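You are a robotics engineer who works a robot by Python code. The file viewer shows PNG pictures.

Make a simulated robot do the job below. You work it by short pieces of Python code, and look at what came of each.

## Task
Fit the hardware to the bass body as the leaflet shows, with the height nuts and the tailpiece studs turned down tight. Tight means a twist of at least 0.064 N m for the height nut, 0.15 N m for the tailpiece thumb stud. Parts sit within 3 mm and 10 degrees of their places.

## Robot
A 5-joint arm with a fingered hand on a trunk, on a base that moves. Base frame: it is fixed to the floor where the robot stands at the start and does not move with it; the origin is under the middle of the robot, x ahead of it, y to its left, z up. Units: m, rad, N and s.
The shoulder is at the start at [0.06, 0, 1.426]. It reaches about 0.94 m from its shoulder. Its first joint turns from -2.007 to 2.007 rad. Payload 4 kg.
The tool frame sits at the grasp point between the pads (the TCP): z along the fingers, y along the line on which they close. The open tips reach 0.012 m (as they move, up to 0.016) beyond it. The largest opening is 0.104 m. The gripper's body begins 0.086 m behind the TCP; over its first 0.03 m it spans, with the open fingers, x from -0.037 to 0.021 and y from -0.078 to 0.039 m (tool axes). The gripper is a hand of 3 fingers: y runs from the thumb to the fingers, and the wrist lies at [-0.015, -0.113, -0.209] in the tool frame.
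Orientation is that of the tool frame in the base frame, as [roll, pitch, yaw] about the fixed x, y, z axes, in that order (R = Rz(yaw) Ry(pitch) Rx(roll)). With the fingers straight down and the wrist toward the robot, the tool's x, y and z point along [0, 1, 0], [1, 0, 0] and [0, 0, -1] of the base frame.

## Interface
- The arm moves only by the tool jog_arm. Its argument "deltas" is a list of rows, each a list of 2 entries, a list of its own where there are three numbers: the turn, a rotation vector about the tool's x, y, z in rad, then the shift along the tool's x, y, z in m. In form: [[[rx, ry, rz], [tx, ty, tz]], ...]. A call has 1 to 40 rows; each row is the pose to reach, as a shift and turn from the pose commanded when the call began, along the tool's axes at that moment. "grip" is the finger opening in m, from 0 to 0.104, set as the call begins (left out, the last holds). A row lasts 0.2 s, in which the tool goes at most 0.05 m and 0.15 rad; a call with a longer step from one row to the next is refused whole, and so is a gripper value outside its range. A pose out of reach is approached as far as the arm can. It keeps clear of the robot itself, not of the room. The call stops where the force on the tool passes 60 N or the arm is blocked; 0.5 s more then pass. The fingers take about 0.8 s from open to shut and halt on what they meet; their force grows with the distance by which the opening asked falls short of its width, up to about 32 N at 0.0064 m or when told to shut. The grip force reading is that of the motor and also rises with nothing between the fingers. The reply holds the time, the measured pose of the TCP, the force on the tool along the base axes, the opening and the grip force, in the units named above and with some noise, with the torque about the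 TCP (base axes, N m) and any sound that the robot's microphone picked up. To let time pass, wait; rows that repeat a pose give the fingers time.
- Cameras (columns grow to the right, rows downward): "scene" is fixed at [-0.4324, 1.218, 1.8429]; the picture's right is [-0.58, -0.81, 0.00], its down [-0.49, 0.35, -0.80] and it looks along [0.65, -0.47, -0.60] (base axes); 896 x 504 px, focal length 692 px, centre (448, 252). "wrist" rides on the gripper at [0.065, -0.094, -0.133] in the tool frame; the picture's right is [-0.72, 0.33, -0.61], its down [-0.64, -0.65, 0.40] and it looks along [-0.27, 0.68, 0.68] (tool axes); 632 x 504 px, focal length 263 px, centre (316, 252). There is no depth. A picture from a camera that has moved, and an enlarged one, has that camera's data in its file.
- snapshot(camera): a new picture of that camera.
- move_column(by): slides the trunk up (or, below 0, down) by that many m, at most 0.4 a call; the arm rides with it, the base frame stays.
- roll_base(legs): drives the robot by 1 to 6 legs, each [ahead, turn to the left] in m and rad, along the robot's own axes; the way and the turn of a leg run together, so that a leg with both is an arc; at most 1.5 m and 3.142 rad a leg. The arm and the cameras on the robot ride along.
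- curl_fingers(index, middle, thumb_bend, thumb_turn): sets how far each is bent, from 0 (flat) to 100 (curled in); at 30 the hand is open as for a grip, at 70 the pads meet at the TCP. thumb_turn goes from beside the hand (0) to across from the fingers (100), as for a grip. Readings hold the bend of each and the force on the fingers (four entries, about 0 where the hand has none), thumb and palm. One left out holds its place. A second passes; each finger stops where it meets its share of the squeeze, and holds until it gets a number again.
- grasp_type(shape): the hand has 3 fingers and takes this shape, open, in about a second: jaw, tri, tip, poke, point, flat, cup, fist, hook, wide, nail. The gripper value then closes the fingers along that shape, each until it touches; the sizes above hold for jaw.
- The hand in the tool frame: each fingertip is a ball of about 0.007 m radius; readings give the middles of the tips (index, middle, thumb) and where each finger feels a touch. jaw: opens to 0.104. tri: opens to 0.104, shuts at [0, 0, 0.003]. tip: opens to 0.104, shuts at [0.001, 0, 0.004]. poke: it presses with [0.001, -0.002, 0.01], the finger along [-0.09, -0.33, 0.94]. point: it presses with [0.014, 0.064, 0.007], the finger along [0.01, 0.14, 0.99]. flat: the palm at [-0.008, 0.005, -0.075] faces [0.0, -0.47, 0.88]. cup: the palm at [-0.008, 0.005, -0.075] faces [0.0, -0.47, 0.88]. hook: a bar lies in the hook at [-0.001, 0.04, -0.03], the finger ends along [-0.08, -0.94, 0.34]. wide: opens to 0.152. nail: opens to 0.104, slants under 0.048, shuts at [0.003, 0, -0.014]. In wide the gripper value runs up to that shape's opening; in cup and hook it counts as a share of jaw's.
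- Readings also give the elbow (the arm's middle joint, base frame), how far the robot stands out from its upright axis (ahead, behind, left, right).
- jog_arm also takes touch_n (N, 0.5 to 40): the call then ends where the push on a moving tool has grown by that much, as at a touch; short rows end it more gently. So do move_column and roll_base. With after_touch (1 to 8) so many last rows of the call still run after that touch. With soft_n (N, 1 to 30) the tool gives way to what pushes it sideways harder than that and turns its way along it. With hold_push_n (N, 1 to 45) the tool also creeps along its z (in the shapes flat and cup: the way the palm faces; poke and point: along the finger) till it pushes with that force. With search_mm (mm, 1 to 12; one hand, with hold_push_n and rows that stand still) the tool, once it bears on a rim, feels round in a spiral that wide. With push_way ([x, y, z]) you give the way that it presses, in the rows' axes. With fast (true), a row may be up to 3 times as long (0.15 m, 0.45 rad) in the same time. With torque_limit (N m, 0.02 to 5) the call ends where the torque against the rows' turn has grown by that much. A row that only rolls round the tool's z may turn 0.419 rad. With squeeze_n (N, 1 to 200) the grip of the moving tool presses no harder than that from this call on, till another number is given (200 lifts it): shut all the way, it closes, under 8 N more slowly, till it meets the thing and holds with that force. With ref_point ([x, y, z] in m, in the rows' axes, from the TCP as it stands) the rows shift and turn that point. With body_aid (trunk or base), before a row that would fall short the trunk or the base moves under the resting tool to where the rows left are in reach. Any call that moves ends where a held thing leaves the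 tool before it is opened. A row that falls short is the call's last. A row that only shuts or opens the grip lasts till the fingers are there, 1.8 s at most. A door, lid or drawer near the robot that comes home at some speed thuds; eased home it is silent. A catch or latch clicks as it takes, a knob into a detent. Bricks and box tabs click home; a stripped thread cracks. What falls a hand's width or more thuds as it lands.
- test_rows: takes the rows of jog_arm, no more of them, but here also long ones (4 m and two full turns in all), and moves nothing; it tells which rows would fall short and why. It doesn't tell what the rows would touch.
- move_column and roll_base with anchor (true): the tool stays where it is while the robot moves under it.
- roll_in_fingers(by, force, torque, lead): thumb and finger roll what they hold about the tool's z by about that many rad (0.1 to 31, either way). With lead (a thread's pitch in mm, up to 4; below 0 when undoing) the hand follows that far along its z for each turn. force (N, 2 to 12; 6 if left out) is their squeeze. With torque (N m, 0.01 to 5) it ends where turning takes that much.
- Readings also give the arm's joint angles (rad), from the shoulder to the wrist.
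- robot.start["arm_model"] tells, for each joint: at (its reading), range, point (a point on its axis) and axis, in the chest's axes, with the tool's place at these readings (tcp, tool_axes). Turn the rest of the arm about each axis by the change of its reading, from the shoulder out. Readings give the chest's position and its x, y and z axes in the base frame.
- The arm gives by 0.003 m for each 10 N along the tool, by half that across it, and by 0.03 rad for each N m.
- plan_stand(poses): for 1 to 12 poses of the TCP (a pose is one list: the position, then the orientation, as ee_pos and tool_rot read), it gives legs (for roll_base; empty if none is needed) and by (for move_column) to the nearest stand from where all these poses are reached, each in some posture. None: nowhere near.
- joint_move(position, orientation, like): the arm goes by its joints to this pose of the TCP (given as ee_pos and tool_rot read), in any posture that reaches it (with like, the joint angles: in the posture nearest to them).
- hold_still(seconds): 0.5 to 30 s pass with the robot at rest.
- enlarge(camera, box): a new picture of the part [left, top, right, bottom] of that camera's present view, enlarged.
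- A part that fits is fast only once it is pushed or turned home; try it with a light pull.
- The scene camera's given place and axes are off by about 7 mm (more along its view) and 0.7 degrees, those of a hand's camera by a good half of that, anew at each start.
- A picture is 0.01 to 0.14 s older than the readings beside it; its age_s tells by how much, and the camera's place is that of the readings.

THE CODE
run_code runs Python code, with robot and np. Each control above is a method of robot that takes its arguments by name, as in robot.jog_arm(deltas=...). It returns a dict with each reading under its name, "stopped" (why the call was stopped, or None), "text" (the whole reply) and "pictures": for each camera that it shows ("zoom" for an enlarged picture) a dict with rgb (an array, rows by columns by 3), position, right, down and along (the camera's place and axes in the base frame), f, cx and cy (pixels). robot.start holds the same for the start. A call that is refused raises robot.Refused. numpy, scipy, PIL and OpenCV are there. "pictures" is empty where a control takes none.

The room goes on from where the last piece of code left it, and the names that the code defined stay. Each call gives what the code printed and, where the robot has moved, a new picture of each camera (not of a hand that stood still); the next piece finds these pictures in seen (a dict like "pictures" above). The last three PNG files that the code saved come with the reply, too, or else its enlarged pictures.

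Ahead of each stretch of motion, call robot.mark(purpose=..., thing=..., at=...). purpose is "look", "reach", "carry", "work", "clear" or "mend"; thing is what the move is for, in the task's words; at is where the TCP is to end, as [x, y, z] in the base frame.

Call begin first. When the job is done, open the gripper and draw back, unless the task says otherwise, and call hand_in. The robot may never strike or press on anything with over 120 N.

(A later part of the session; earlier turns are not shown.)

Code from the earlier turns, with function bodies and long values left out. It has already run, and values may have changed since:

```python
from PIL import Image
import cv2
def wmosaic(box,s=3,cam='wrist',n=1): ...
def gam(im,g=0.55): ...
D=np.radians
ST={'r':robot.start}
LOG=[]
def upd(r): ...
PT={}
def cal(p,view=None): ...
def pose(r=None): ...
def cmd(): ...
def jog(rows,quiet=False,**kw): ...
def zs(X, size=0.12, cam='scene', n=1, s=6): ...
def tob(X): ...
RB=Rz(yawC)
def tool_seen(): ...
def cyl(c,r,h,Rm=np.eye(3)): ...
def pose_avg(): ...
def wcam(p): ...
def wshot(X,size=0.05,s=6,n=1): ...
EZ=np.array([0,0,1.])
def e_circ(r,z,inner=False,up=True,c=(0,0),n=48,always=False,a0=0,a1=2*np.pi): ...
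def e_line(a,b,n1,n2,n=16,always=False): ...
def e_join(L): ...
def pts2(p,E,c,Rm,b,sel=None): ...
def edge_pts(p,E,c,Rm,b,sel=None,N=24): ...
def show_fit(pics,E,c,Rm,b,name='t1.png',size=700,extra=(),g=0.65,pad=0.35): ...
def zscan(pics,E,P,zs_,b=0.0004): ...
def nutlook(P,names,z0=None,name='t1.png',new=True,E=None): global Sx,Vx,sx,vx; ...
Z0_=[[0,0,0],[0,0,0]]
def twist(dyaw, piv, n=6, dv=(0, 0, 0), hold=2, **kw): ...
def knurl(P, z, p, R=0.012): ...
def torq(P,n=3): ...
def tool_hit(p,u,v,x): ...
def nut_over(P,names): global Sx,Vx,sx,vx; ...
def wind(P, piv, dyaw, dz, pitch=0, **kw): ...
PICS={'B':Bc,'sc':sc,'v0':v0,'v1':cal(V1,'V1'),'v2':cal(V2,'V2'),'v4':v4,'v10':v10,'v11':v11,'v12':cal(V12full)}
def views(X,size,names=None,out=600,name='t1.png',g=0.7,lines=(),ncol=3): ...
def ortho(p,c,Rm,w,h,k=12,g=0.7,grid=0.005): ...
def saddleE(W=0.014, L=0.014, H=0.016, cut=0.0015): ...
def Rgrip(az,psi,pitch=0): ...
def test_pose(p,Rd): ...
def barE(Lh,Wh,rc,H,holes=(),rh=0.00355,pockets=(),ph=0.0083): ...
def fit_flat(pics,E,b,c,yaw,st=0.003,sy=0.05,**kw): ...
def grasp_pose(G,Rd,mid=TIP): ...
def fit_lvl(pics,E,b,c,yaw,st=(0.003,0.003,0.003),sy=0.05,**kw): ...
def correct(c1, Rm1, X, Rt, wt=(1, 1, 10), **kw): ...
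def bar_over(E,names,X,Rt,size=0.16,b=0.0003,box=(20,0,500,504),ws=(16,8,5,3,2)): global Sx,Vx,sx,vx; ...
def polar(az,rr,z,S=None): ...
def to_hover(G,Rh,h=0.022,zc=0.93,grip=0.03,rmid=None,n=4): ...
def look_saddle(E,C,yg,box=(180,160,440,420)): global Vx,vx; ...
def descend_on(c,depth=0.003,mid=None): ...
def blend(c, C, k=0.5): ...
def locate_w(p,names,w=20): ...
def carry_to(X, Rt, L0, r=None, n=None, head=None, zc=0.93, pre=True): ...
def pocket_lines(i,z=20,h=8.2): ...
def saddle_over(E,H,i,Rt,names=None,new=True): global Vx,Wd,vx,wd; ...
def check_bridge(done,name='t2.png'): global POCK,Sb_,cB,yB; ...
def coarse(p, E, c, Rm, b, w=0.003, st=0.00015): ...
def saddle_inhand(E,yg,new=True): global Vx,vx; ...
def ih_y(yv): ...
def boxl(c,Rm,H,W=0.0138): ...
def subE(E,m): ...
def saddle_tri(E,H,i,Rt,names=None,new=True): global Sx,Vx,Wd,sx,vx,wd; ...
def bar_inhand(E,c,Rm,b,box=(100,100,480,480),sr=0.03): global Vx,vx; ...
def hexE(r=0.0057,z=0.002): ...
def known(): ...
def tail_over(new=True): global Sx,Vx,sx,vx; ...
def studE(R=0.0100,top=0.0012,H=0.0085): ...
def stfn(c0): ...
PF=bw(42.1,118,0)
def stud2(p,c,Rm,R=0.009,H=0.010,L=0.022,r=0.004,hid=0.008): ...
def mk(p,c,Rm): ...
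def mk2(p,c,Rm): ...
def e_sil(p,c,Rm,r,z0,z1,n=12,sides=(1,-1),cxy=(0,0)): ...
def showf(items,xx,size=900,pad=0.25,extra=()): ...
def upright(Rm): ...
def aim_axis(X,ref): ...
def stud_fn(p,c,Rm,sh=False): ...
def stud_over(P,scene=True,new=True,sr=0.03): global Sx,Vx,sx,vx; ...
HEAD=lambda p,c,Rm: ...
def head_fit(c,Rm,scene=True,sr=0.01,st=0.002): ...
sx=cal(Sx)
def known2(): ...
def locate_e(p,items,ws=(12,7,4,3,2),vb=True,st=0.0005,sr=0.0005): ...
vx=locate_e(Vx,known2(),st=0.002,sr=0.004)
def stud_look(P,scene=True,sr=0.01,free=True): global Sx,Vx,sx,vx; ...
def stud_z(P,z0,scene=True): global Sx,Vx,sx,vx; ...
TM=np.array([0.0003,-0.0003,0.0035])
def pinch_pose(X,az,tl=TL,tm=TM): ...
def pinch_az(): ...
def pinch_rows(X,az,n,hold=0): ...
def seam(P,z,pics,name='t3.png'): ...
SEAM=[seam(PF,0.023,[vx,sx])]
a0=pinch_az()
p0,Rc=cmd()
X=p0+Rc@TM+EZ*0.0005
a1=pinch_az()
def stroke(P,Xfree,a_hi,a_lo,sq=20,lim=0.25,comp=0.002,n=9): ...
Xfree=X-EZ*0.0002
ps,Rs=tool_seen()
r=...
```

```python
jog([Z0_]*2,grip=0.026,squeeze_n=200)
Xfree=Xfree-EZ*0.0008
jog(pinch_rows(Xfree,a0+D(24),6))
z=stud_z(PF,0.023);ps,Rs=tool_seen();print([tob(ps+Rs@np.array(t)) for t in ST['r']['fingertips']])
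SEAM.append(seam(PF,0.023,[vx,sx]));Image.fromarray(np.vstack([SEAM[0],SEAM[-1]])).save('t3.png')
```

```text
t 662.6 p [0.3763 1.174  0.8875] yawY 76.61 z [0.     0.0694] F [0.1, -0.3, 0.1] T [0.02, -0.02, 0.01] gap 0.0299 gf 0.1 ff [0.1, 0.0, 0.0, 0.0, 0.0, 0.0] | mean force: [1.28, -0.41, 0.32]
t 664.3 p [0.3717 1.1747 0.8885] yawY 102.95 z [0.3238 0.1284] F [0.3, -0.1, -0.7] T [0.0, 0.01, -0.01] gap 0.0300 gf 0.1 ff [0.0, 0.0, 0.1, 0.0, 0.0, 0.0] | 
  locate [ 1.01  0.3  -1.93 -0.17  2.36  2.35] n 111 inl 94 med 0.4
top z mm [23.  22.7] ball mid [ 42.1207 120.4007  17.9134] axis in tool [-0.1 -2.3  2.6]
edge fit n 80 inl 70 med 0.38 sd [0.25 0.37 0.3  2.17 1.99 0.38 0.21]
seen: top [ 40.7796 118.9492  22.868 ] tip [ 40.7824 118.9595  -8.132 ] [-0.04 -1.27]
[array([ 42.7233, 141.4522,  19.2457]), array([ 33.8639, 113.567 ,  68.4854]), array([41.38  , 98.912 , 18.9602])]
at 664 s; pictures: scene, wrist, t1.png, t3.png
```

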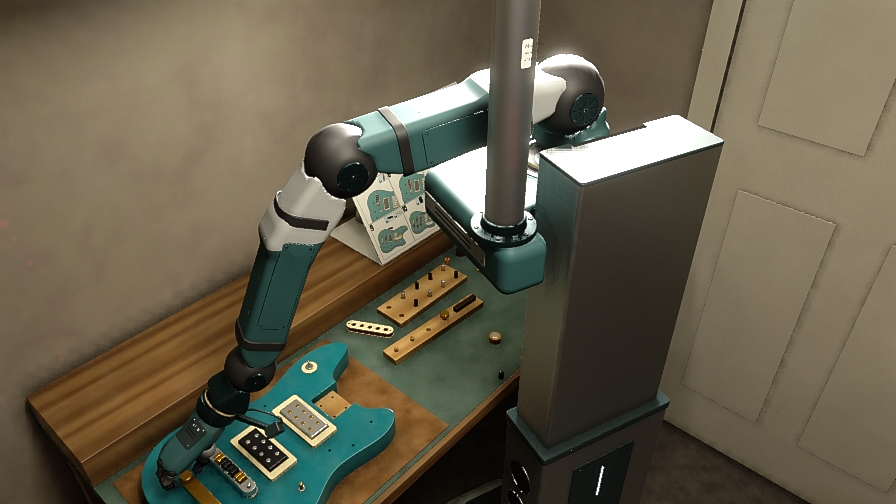

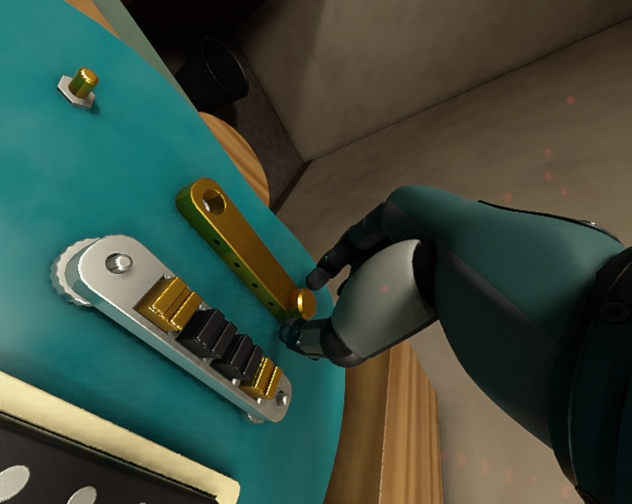

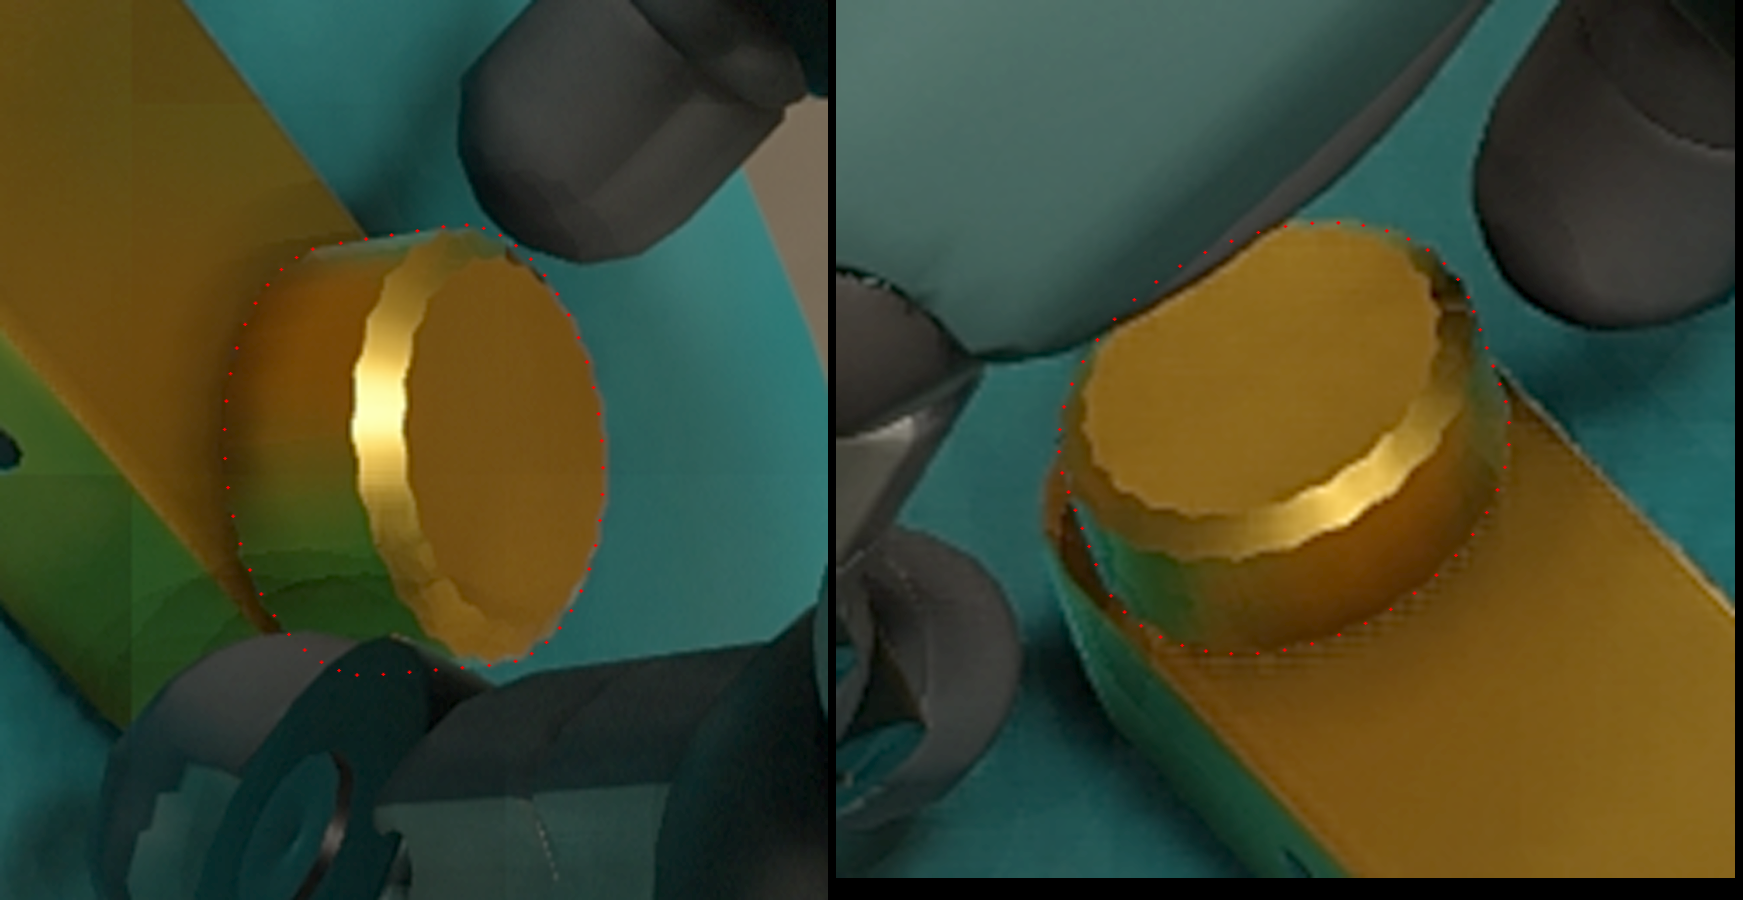

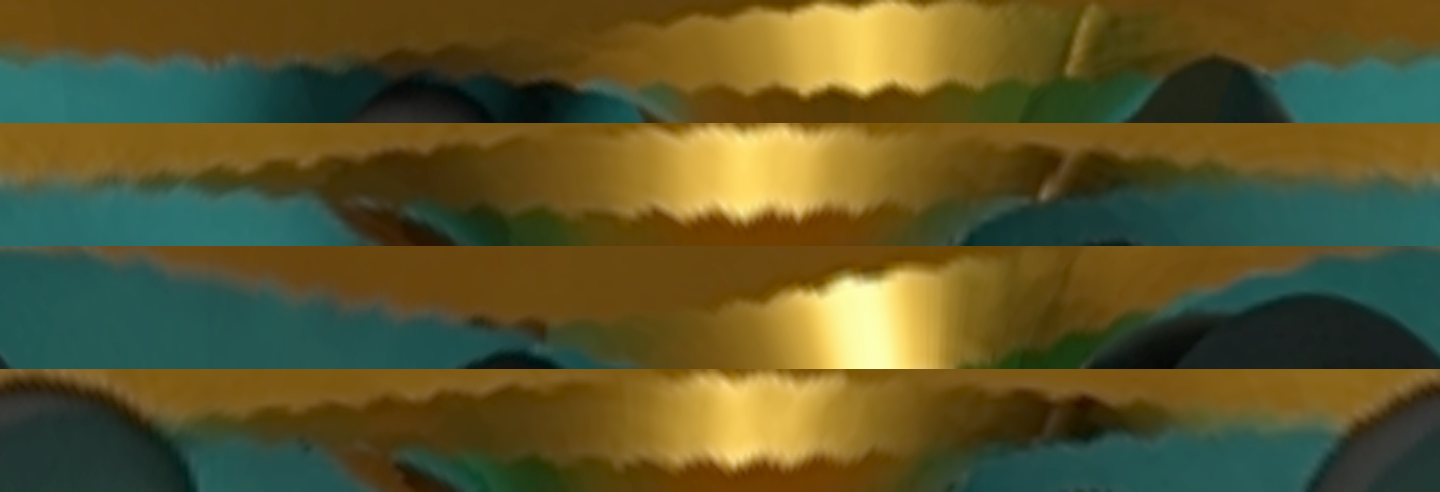

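```python
import re
for L in LOG:
    F=np.array(L.get('mean force',L['contact_force']))
    if (L.get('grip_force',0)>3 and (np.linalg.norm(L['contact_force'])>6 or abs(L['torque'][2])>0.07)) or 'strokes' in L['text']:
        tt=[l for l in L['text'].split('\n') if l.startswith(('touch','strokes','fingers rolled','stopped'))]
        print(round(L['t'],1),L['shape'],'gap',L['finger_gap'],'gf',L['grip_force'],'ff',L['finger forces'],'F',L['contact_force'],'T',L['torque'],L['fingertips'][0],L['fingertips'][2],tt)
```

```text
22.2 jaw gap 0.0837 gf 15.0 ff [8.0, 7.7, 0.1, 0.0, 14.6, 0.0] F [-0.9, -1.0, 7.1] T [-0.05, -0.03, -0.03] [0.0059, 0.0466, 0.0034] [0.0002, -0.0525, 0.0029] ['touch: [[0.0062, 0.0432, 0.0034], [-0.0111, 0.0453, 0.0057], [-0.001, -0.0476, -0.0001]]']
54.3 jaw gap 0.0875 gf 14.3 ff [8.3, 2.8, 0.0, 0.0, 12.9, 0.0] F [-1.6, 1.5, 7.5] T [-0.05, 0.06, -0.05] [0.0055, 0.0469, 0.0042] [0.0003, -0.0534, 0.003] ['touch: [[0.0057, 0.0424, 0.0048], [-0.0113, 0.0436, 0.0046], [-0.0002, -0.047, -0.0053]]']
59.7 jaw gap 0.0866 gf 15.0 ff [8.9, 11.8, 0.1, 0.0, 12.8, 0.1] F [-0.8, 0.5, 7.3] T [0.06, -0.38, 0.08] [0.0055, 0.0469, 0.0042] [0.0005, -0.0533, 0.0035] ['touch: [[0.0057, 0.0423, 0.005], [-0.0092, 0.0465, 0.009], [0.0, -0.0473, -0.0039]]']
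82.9 wide gap 0.1121 gf 10.0 ff [8.1, 3.9, 0.0, 0.0, 12.1, 0.1] F [-0.1, -0.7, 7.1] T [0.0, -0.03, 0.05] [0.0064, 0.0633, -0.0002] [-0.0001, -0.0652, -0.0014] ['touch: [[0.0067, 0.0582, -0.0005], [-0.011, 0.0583, 0.0016], [-0.0002, -0.0606, -0.0015]]']
129.0 wide gap 0.1167 gf 10.3 ff [5.7, 3.6, 0.1, 0.1, 10.4, 0.0] F [-1.8, -0.2, 5.9] T [0.02, -0.11, -0.01] [0.0063, 0.0624, 0.0] [-0.0011, -0.0647, -0.0019] ['touch: [[0.006, 0.058, -0.0019], [-0.0121, 0.06, 0.0033], [0.0002, -0.0602, -0.0036]]']
169.3 tip gap 0.0287 gf 0.0 ff [0.0, 0.0, 0.0, 0.0, 0.0, 0.0] F [0.0, 0.3, -0.5] T [-0.02, -0.02, -0.02] [0.0057, 0.0198, 0.0035] [-0.0043, -0.0218, 0.0036] ['fingers rolled: 6.248', 'strokes: 9']
226.7 tip gap 0.0259 gf 0.1 ff [0.1, 0.0, 0.0, 0.1, 0.0, 0.1] F [-0.6, 0.2, -0.5] T [0.04, -0.01, -0.01] [0.0067, 0.0183, 0.0033] [-0.0095, -0.0196, 0.0033] ['fingers rolled: 18.815', 'strokes: 28']
288.3 tip gap 0.028 gf 0.0 ff [0.1, 0.0, 0.0, 0.0, 0.6, 0.0] F [-0.7, 0.3, 0.2] T [0.01, 0.01, 0.0] [-0.0008, 0.0216, 0.0026] [-0.0008, -0.0184, 0.0018] ['touch: [-, -, [-0.0004, -0.0118, 0.0039]]', 'fingers rolled: 16.633', 'strokes: 30']
290.4 tip gap 0.0183 gf 12.6 ff [9.8, 0.1, 0.0, 0.0, 12.9, 0.0] F [0.5, 0.1, 7.3] T [-0.02, 0.05, -0.01] [0.0005, 0.0093, 0.0019] [-0.0005, -0.012, 0.0] ['touch: [[-0.0006, 0.0099, 0.0086], -, [-0.0007, -0.0127, 0.01]]']
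302.5 nail gap 0.0167 gf 7.5 ff [10.2, 0.1, 0.0, 0.1, 11.1, 0.0] F [-3.9, 4.4, 2.5] T [-0.07, -0.08, 0.06] [0.0028, 0.0146, -0.0134] [0.0035, -0.0172, -0.0143] ['touch: [[0.0023, 0.0099, -0.013], -, [0.0011, -0.0129, -0.0145]]']
304.8 nail gap 0.0165 gf 11.8 ff [16.8, 0.0, 0.0, 0.0, 17.8, 0.1] F [-3.7, 2.9, 3.5] T [-0.04, -0.1, 0.09] [0.0028, 0.0146, -0.0134] [0.0025, -0.0176, -0.0151] ['touch: [[0.0015, 0.0112, -0.0127], -, [0.0018, -0.0128, -0.0145]]']
305.3 nail gap 0.0165 gf 12.3 ff [16.9, 0.1, 0.1, 0.0, 17.8, 0.0] F [-2.9, 3.5, 4.0] T [-0.06, -0.08, 0.09] [0.0028, 0.0146, -0.0134] [0.0025, -0.0176, -0.0151] ['touch: [[0.0021, 0.0111, -0.013], -, [0.0008, -0.0125, -0.0139]]']
305.8 nail gap 0.0165 gf 12.2 ff [17.0, 0.1, 0.0, 0.1, 17.8, 0.0] F [-4.4, 3.2, 3.2] T [-0.01, -0.09, 0.11] [0.0028, 0.0146, -0.0134] [0.0025, -0.0176, -0.0151] ['touch: [[0.0009, 0.011, -0.0132], -, [0.0016, -0.0131, -0.0137]]']
313.5 nail gap 0.0164 gf 10.9 ff [13.3, 0.0, 0.1, 0.0, 15.6, 0.1] F [-0.4, -2.2, 2.9] T [-0.01, -0.02, 0.1] [0.0034, 0.015, -0.0137] [0.0002, -0.0183, -0.0141] ['touch: [[0.0006, 0.011, -0.0093], -, [0.0006, -0.0136, -0.01]]']
314.0 nail gap 0.0164 gf 11.3 ff [13.3, 0.0, 0.0, 0.0, 15.6, 0.1] F [-1.1, -2.3, 3.6] T [0.02, 0.0, 0.11] [0.0034, 0.015, -0.0137] [0.0002, -0.0183, -0.0141] ['touch: [[0.001, 0.0107, -0.0088], -, [0.001, -0.013, -0.0097]]']
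314.5 nail gap 0.0164 gf 11.2 ff [13.3, 0.0, 0.0, 0.0, 15.5, 0.1] F [-0.4, -2.7, 2.7] T [0.03, -0.04, 0.13] [0.0034, 0.015, -0.0137] [0.0002, -0.0183, -0.0141] ['touch: [[0.0021, 0.0113, -0.0093], -, [0.0011, -0.0124, -0.0099]]']
389.4 nail gap 0.0254 gf 0.0 ff [0.0, 0.0, 0.0, 0.0, 0.0, 0.0] F [0.5, -0.4, 0.0] T [-0.04, -0.02, -0.02] [0.0054, 0.0198, -0.014] [0.0011, -0.0215, -0.0155] ['fingers rolled: 18.745', 'strokes: 30']
404.1 nail gap 0.0248 gf 0.1 ff [0.0, 0.1, 0.1, 0.1, 0.0, 0.1] F [0.0, -0.1, 0.7] T [-0.02, 0.05, -0.01] [0.0088, 0.0195, -0.0142] [-0.0044, -0.0193, -0.0146] ['fingers rolled: 1.588', 'strokes: 6']
408.6 nail gap 0.0166 gf 10.8 ff [13.2, 0.1, 0.0, 0.0, 17.7, 0.0] F [0.3, -5.0, 5.8] T [0.03, -0.02, 0.11] [0.003, 0.0146, -0.0128] [-0.0005, -0.018, -0.0148] ['touch: [[0.0013, 0.0104, -0.0084], -, [0.0009, -0.0132, -0.0094]]']
409.2 nail gap 0.0166 gf 11.0 ff [13.3, 0.0, 0.1, 0.1, 17.6, 0.0] F [-1.0, -5.1, 6.0] T [0.02, -0.03, 0.08] [0.003, 0.0146, -0.0128] [-0.0005, -0.018, -0.0148] ['touch: [[0.0006, 0.0102, -0.0088], -, [0.0009, -0.0128, -0.0092]]']
409.7 nail gap 0.0166 gf 10.9 ff [13.2, 0.1, 0.0, 0.1, 17.6, 0.0] F [-0.5, -4.1, 7.0] T [0.03, -0.01, 0.1] [0.003, 0.0146, -0.0128] [-0.0005, -0.018, -0.0148] ['touch: [[0.0006, 0.0108, -0.0082], -, [0.0016, -0.0126, -0.0087]]']
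410.6 nail gap 0.0165 gf 11.0 ff [12.8, 0.1, 0.0, 0.0, 15.0, 0.1] F [0.1, -3.3, 6.0] T [0.03, 0.03, 0.15] [0.003, 0.0146, -0.0128] [0.0021, -0.0179, -0.0142] ['touch: [[0.0014, 0.0101, -0.0078], -, [0.0009, -0.0128, -0.0077]]']
411.1 nail gap 0.0165 gf 11.3 ff [12.7, 0.0, 0.1, 0.1, 15.0, 0.0] F [0.7, -2.2, 5.2] T [0.04, 0.02, 0.1] [0.003, 0.0146, -0.0128] [0.0021, -0.0179, -0.0142] ['touch: [[0.001, 0.0103, -0.008], -, [0.0008, -0.0126, -0.0084]]']
641.7 tip gap 0.0184 gf 0.0 ff [0.1, 0.0, 0.0, 0.1, 0.1, 0.0] F [-0.6, 0.1, -0.5] T [0.01, -0.04, -0.03] [0.0068, 0.017, 0.0052] [-0.0068, -0.0192, 0.0038] ['fingers rolled: 18.832', 'strokes: 25']
648.6 tip gap 0.0148 gf 18.1 ff [15.2, 0.0, 0.0, 0.0, 17.6, 0.1] F [6.0, -0.6, -0.9] T [0.01, -0.05, 0.11] [0.0021, 0.0131, 0.0026] [0.0, -0.0147, 0.0027] ['touch: [[0.0022, 0.0089, 0.0031], -, [0.0014, -0.0109, 0.0029]]']
649.1 tip gap 0.0148 gf 18.1 ff [15.2, 0.1, 0.0, 0.0, 17.4, 0.0] F [6.9, -1.5, 0.2] T [0.03, -0.01, 0.09] [0.0021, 0.0131, 0.0026] [0.0, -0.0147, 0.0027] ['touch: [[0.0021, 0.009, 0.0031], -, [0.0004, -0.0109, 0.0038]]']
657.1 tip gap 0.0137 gf 20.4 ff [16.7, 0.0, 0.0, 0.1, 19.3, 0.1] F [4.0, -1.0, -0.2] T [0.01, -0.01, 0.11] [0.0009, 0.0118, 0.0037] [-0.0002, -0.0143, 0.0025] ['touch: [[0.0005, 0.0089, 0.0043], -, [0.0013, -0.01, 0.0032]]']
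657.7 tip gap 0.0138 gf 20.0 ff [16.0, 0.0, 0.1, 0.0, 16.9, 0.0] F [8.9, -1.7, 0.7] T [-0.02, -0.05, -0.11] [0.0082, 0.0096, 0.0033] [0.0026, -0.0129, 0.0012] ['touch: [[0.0075, 0.0088, 0.0047], -, [0.0023, -0.0101, 0.0023]]']
658.2 tip gap 0.0109 gf 19.9 ff [16.2, 0.0, 0.1, 0.0, 18.9, 0.0] F [5.1, -0.7, 0.9] T [-0.02, -0.01, 0.14] [0.0008, 0.0107, 0.0024] [0.0001, -0.013, 0.0019] ['touch: [[0.0004, 0.0073, 0.0031], -, [0.0009, -0.0109, 0.0021]]']
658.7 tip gap 0.0108 gf 20.1 ff [16.1, 0.0, 0.0, 0.0, 18.9, 0.0] F [5.0, -1.5, 0.8] T [-0.01, 0.01, 0.12] [0.0008, 0.0107, 0.0024] [0.0001, -0.013, 0.0019] ['touch: [[0.0008, 0.0085, 0.0031], -, [0.0012, -0.011, 0.0017]]']
659.2 tip gap 0.0108 gf 20.1 ff [16.0, 0.1, 0.0, 0.0, 18.8, 0.0] F [5.1, -1.1, 0.9] T [0.03, 0.0, 0.1] [0.0008, 0.0107, 0.0024] [0.0002, -0.0126, 0.0021] ['touch: [[0.001, 0.0079, 0.0025], -, [0.0006, -0.0103, 0.0019]]']
659.7 tip gap 0.0108 gf 19.9 ff [16.0, 0.0, 0.0, 0.0, 18.9, 0.1] F [5.3, -1.3, 1.2] T [0.01, -0.01, 0.13] [0.0008, 0.0107, 0.0024] [0.0002, -0.0126, 0.0021] ['touch: [[0.001, 0.008, 0.0027], -, [0.0011, -0.0103, 0.0019]]']
660.2 tip gap 0.0108 gf 20.2 ff [16.0, 0.0, 0.0, 0.1, 18.8, 0.0] F [4.5, -1.0, 0.9] T [-0.01, 0.0, 0.09] [0.0008, 0.0107, 0.0024] [0.0002, -0.0126, 0.0021] ['touch: [[0.0013, 0.0083, 0.0031], -, [0.001, -0.0106, 0.002]]']
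660.7 tip gap 0.0108 gf 20.4 ff [16.0, 0.0, 0.0, 0.0, 18.9, 0.0] F [3.9, -1.1, 0.0] T [-0.03, -0.02, 0.13] [0.0008, 0.0107, 0.0024] [0.0002, -0.0126, 0.0021] ['touch: [[0.001, 0.0078, 0.0029], -, [0.0008, -0.0109, 0.0017]]']
at 664 s; pictures: none, as the robot has not moved
```

```python
Vx=wmosaic([20,40,440,504],s=4)
vx=locate_e(Vx,known2(),st=0.002,sr=0.006,ws=(24,16,12,7,4,3,2))
ps,Rs=tool_seen();print('ball mid',tob(ps+Rs@TM),[tob(ps+Rs@np.array(t)) for t in ST['r']['fingertips']])
c1,Rm1=head_fit(PF+EZ*0.023,np.eye(3),sr=0.002,st=0.001)
print('cmd mid',tob(cmd()[0]+cmd()[1]@TM),'pose mid',tob(pose()[0]+pose()[1]@TM))
```

```text
locate [ 0.88 -0.8   0.61 -6.5   0.94 -1.1 ] n 183 inl 155 med 0.32
ball mid [ 41.9785 118.0244  19.9735] [array([ 42.7281, 139.3898,  20.9969]), array([ 33.78  , 111.8555,  70.4177]), array([41.2384, 96.8536, 20.9877])]
edge fit n 77 inl 71 med 0.41 sd [0.26 0.41 0.31 2.05 2.   0.42 0.23]
seen: top [ 41.9097 118.0506  23.7719] tip [ 41.9085 118.0572  -7.2281] [-0.01  0.49]
cmd mid [ 42.4078 118.9664  19.4994] pose mid [ 41.457  119.7502  20.2266]
at 664 s; pictures: t1.png
```

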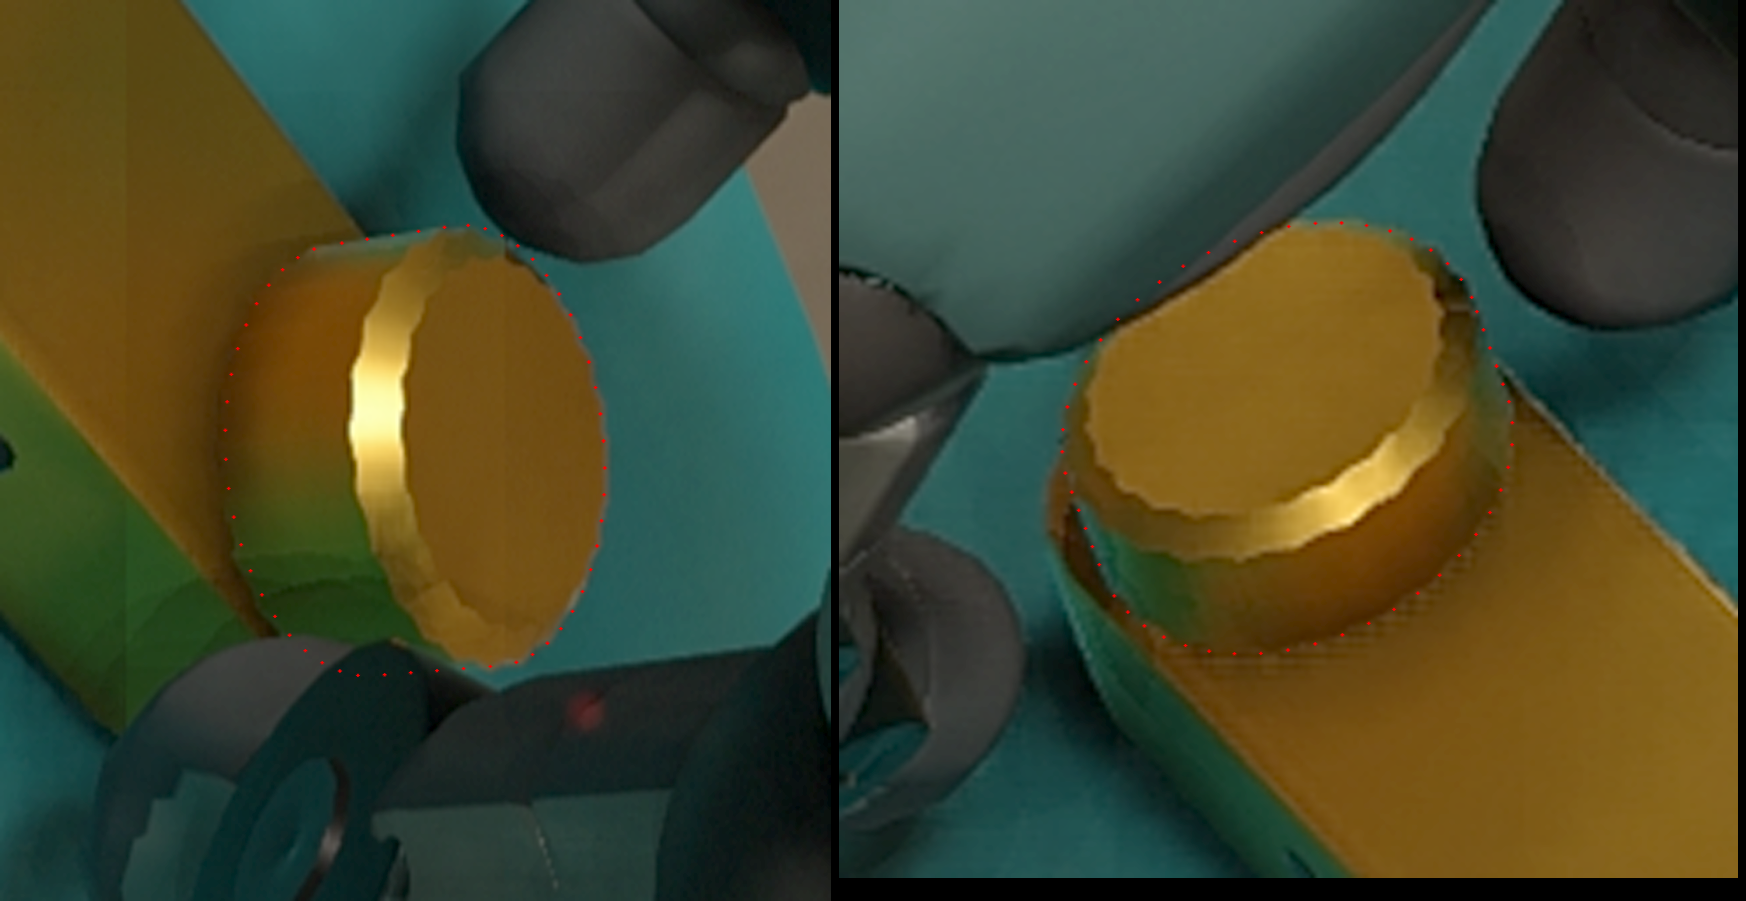

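```python
r=jog([Z0_]*4,grip=0,squeeze_n=30);print(r['fingertips'])
p0,Rc=cmd();X=p0+Rc@TM;a1=pinch_az()
rows=pinch_rows(X+RB[:,0]*0.0005,a1-D(18),6,hold=0);ax=np.array(rows[-1][0]);ax=Rc@ax/np.linalg.norm(ax);print('turn axis',ax)
r=jog(rows,torque_limit=0.16);print(r['fingertips'])
def rd(n=3):
    for i in range(n):
        r=upd(robot.hold_still(seconds=0.5));print(r['mean force'],r['torque'],r['finger forces'],r['finger_gap'],r['fingertips'][0],r['fingertips'][2])
rd(3)
z=stud_z(PF,0.023);ps,Rs=tool_seen();print([tob(ps+Rs@np.array(t)) for t in ST['r']['fingertips']])
SEAM.append(seam(PF,0.023,[vx,sx]));Image.fromarray(np.vstack([SEAM[0],SEAM[-2],SEAM[-1]])).save('t3.png')
```

```text
t 666.4 p [0.3732 1.1742 0.8872] yawY 102.95 z [0.3238 0.1284] F [3.0, -0.6, 0.3] T [-0.03, -0.01, 0.0] gap 0.0124 gf 30.2 ff [27.2, 0.0, 0.1, 0.1, 27.4, 0.0] | mean force: [1.02, 0.05, -0.09] / touch: [[0.0011, 0.0074, 0.0029], -, [-0.0001, -0.0109, 0.0035]]
[[0.0009, 0.012, 0.0035], [-0.0096, -0.0034, -0.0575], [-0.0012, -0.0155, 0.0021]]
turn axis [-0.019   0.6576 -0.7531]
t 667.9 p [0.3729 1.1743 0.8874] yawY 84.16 z [0.0895 0.0583] F [-3.0, -0.1, -1.1] T [0.05, -0.04, 0.09] gap 0.0115 gf 30.5 ff [29.3, 0.0, 0.1, 0.0, 28.5, 0.1] | touch: [[0.0002, 0.0083, 0.0035], -, [-0.0032, -0.0114, 0.0032]]
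[[0.0009, 0.012, 0.0035], [-0.0091, -0.002, -0.0576], [-0.0044, -0.0151, 0.002]]
[-2.66, 0.57, -1.02] [0.02, -0.06, 0.14] [29.3, 0.0, 0.1, 0.1, 28.9, 0.0] 0.0115 [0.0009, 0.012, 0.0035] [-0.0044, -0.0151, 0.002]
[-1.48, 0.89, -0.8] [-0.02, -0.05, 0.18] [29.4, 0.0, 0.0, 0.0, 29.0, 0.0] 0.0115 [0.0009, 0.012, 0.0035] [-0.0027, -0.0151, 0.0023]
[-1.06, 0.09, -0.28] [0.04, -0.1, 0.16] [29.3, 0.0, 0.0, 0.0, 29.0, 0.0] 0.0115 [0.0009, 0.012, 0.0035] [-0.0027, -0.0151, 0.0023]
  locate [ 0.6   0.35 -0.47 -7.54 -2.82  1.14] n 156 inl 138 med 0.34
top z mm [23.1 22.9] ball mid [ 41.9346 118.9984  19.5331] axis in tool [-0.2 -0.9  4.1]
edge fit n 55 inl 48 med 0.31 sd [0.28 0.32 0.42 2.   1.99 0.32 0.24]
seen: top [ 42.1143 118.2467  23.0025] tip [ 42.1143 118.2474  -7.9975] [0.09 0.01]
[array([ 45.3706, 130.4797,  20.4124]), array([ 43.7721, 112.2133,  81.1824]), array([ 39.5441, 103.7432,  20.2647])]
at 669 s; pictures: scene, wrist, t1.png, t3.png
```

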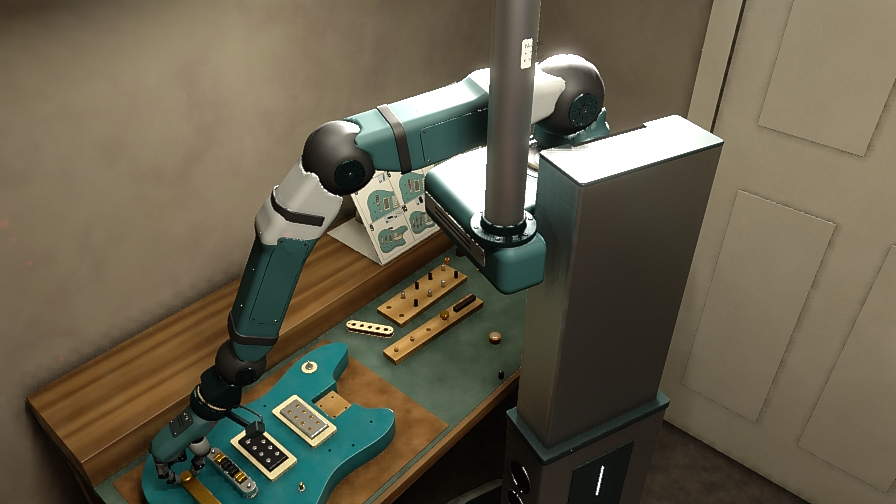

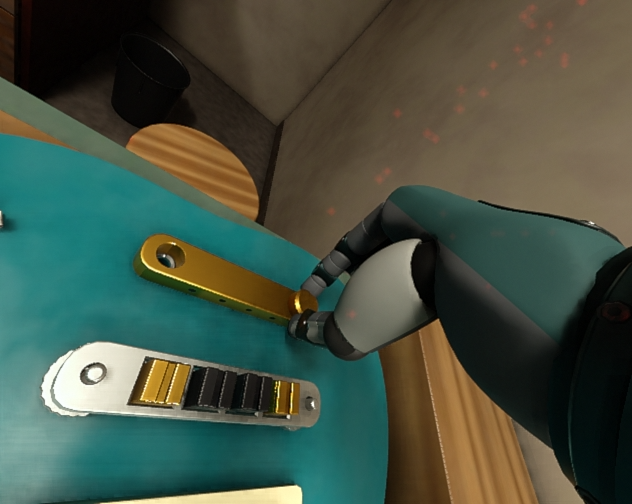

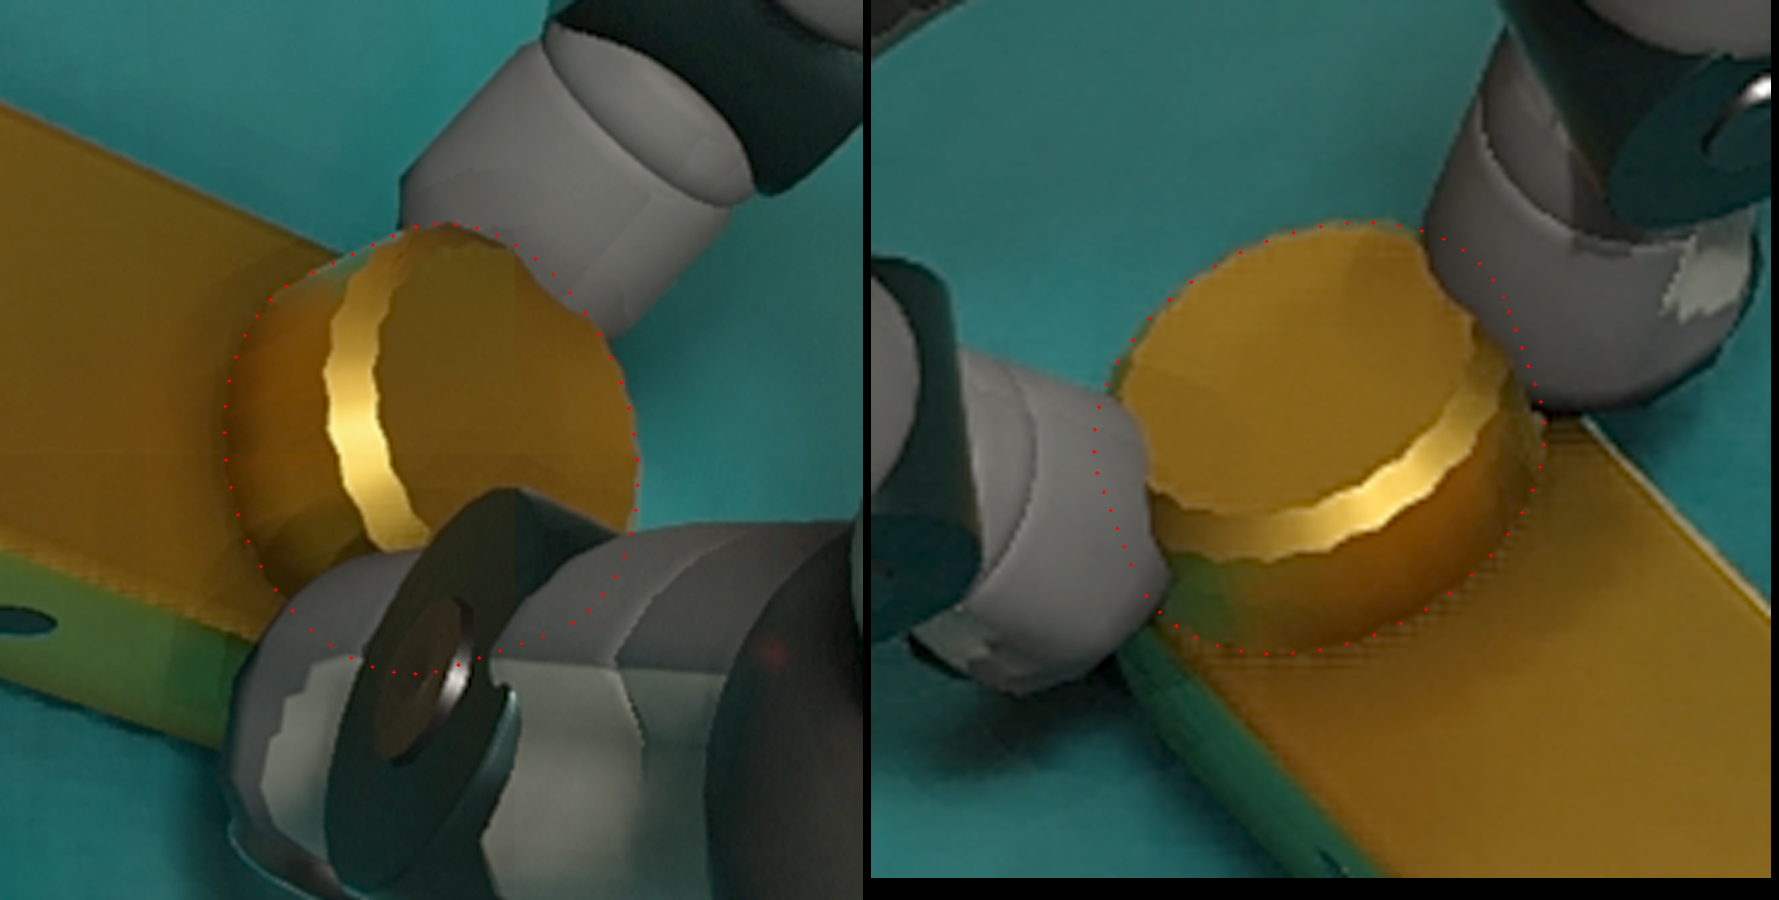

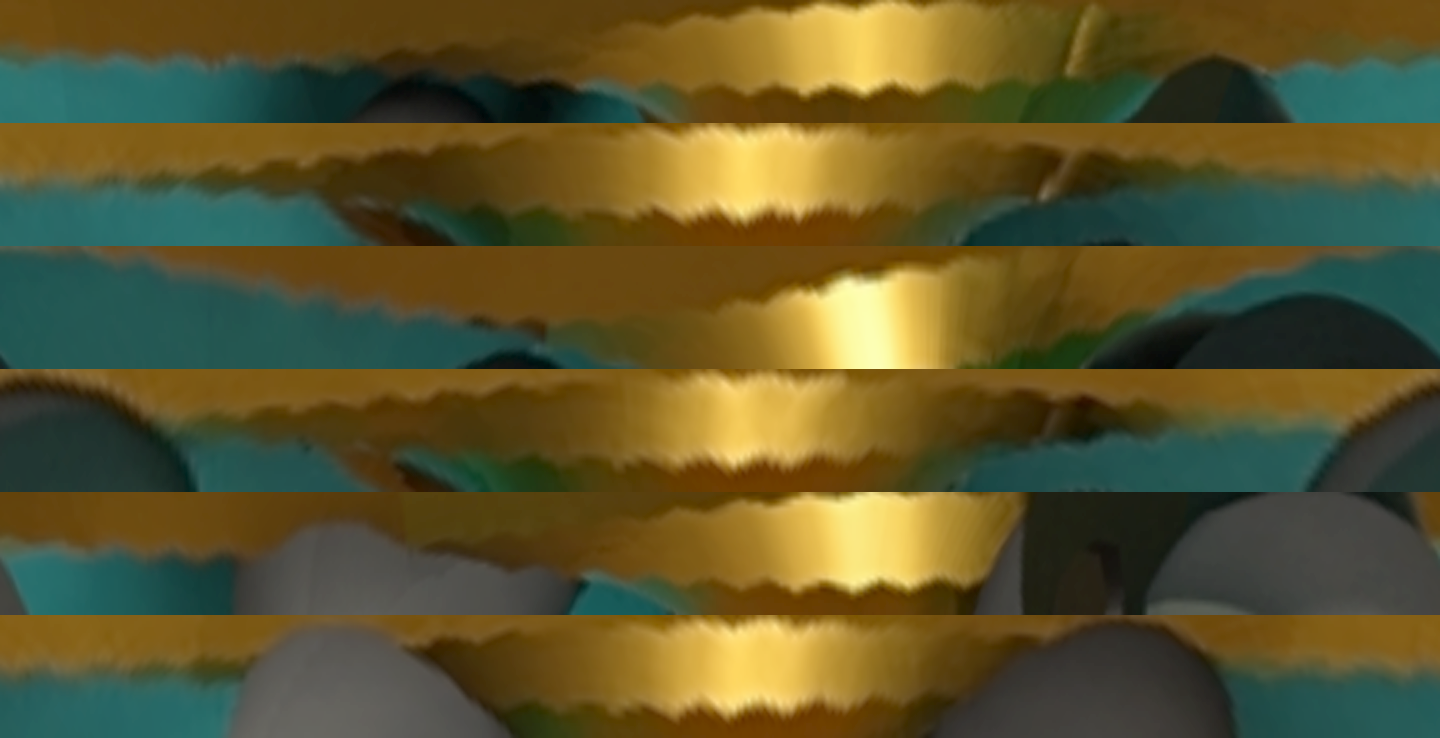

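```python
S2=zs(PT['st2'],0.05,n=4);s2=cal(S2)
k=seam(np.r_[PT['st2'][:2],0],0.8517,[s2])
Image.fromarray(np.vstack([np.pad(cv2.resize(gam(S2['rgb'],0.7),None,fx=4,fy=4,interpolation=cv2.INTER_CUBIC),((0,0),(0,1440),(0,0)))[:,:1440],k])).save('t1.png')
print(list(PICS.keys()))
views(PT['st2'],0.018,out=500,name='t2.png',ncol=4)
views(PT['st1'],0.018,out=500,name='t3.png',ncol=4)
```

```text
['B', 'sc', 'v0', 'v1', 'v2', 'v4', 'v10', 'v11', 'v12', 'A', 'v4b', 'c8', 'v14', 'v15', 'v16', 'v13', 'Va', 'v5', 'S13', 'vx']
['B', 'sc', 'v0', 'v4', 'v10', 'v12', 'A', 'v14']
['B', 'sc', 'v0', 'v4', 'v10', 'v12', 'v14', 'v5']
at 669 s; pictures: t1.png, t2.png, t3.png
```

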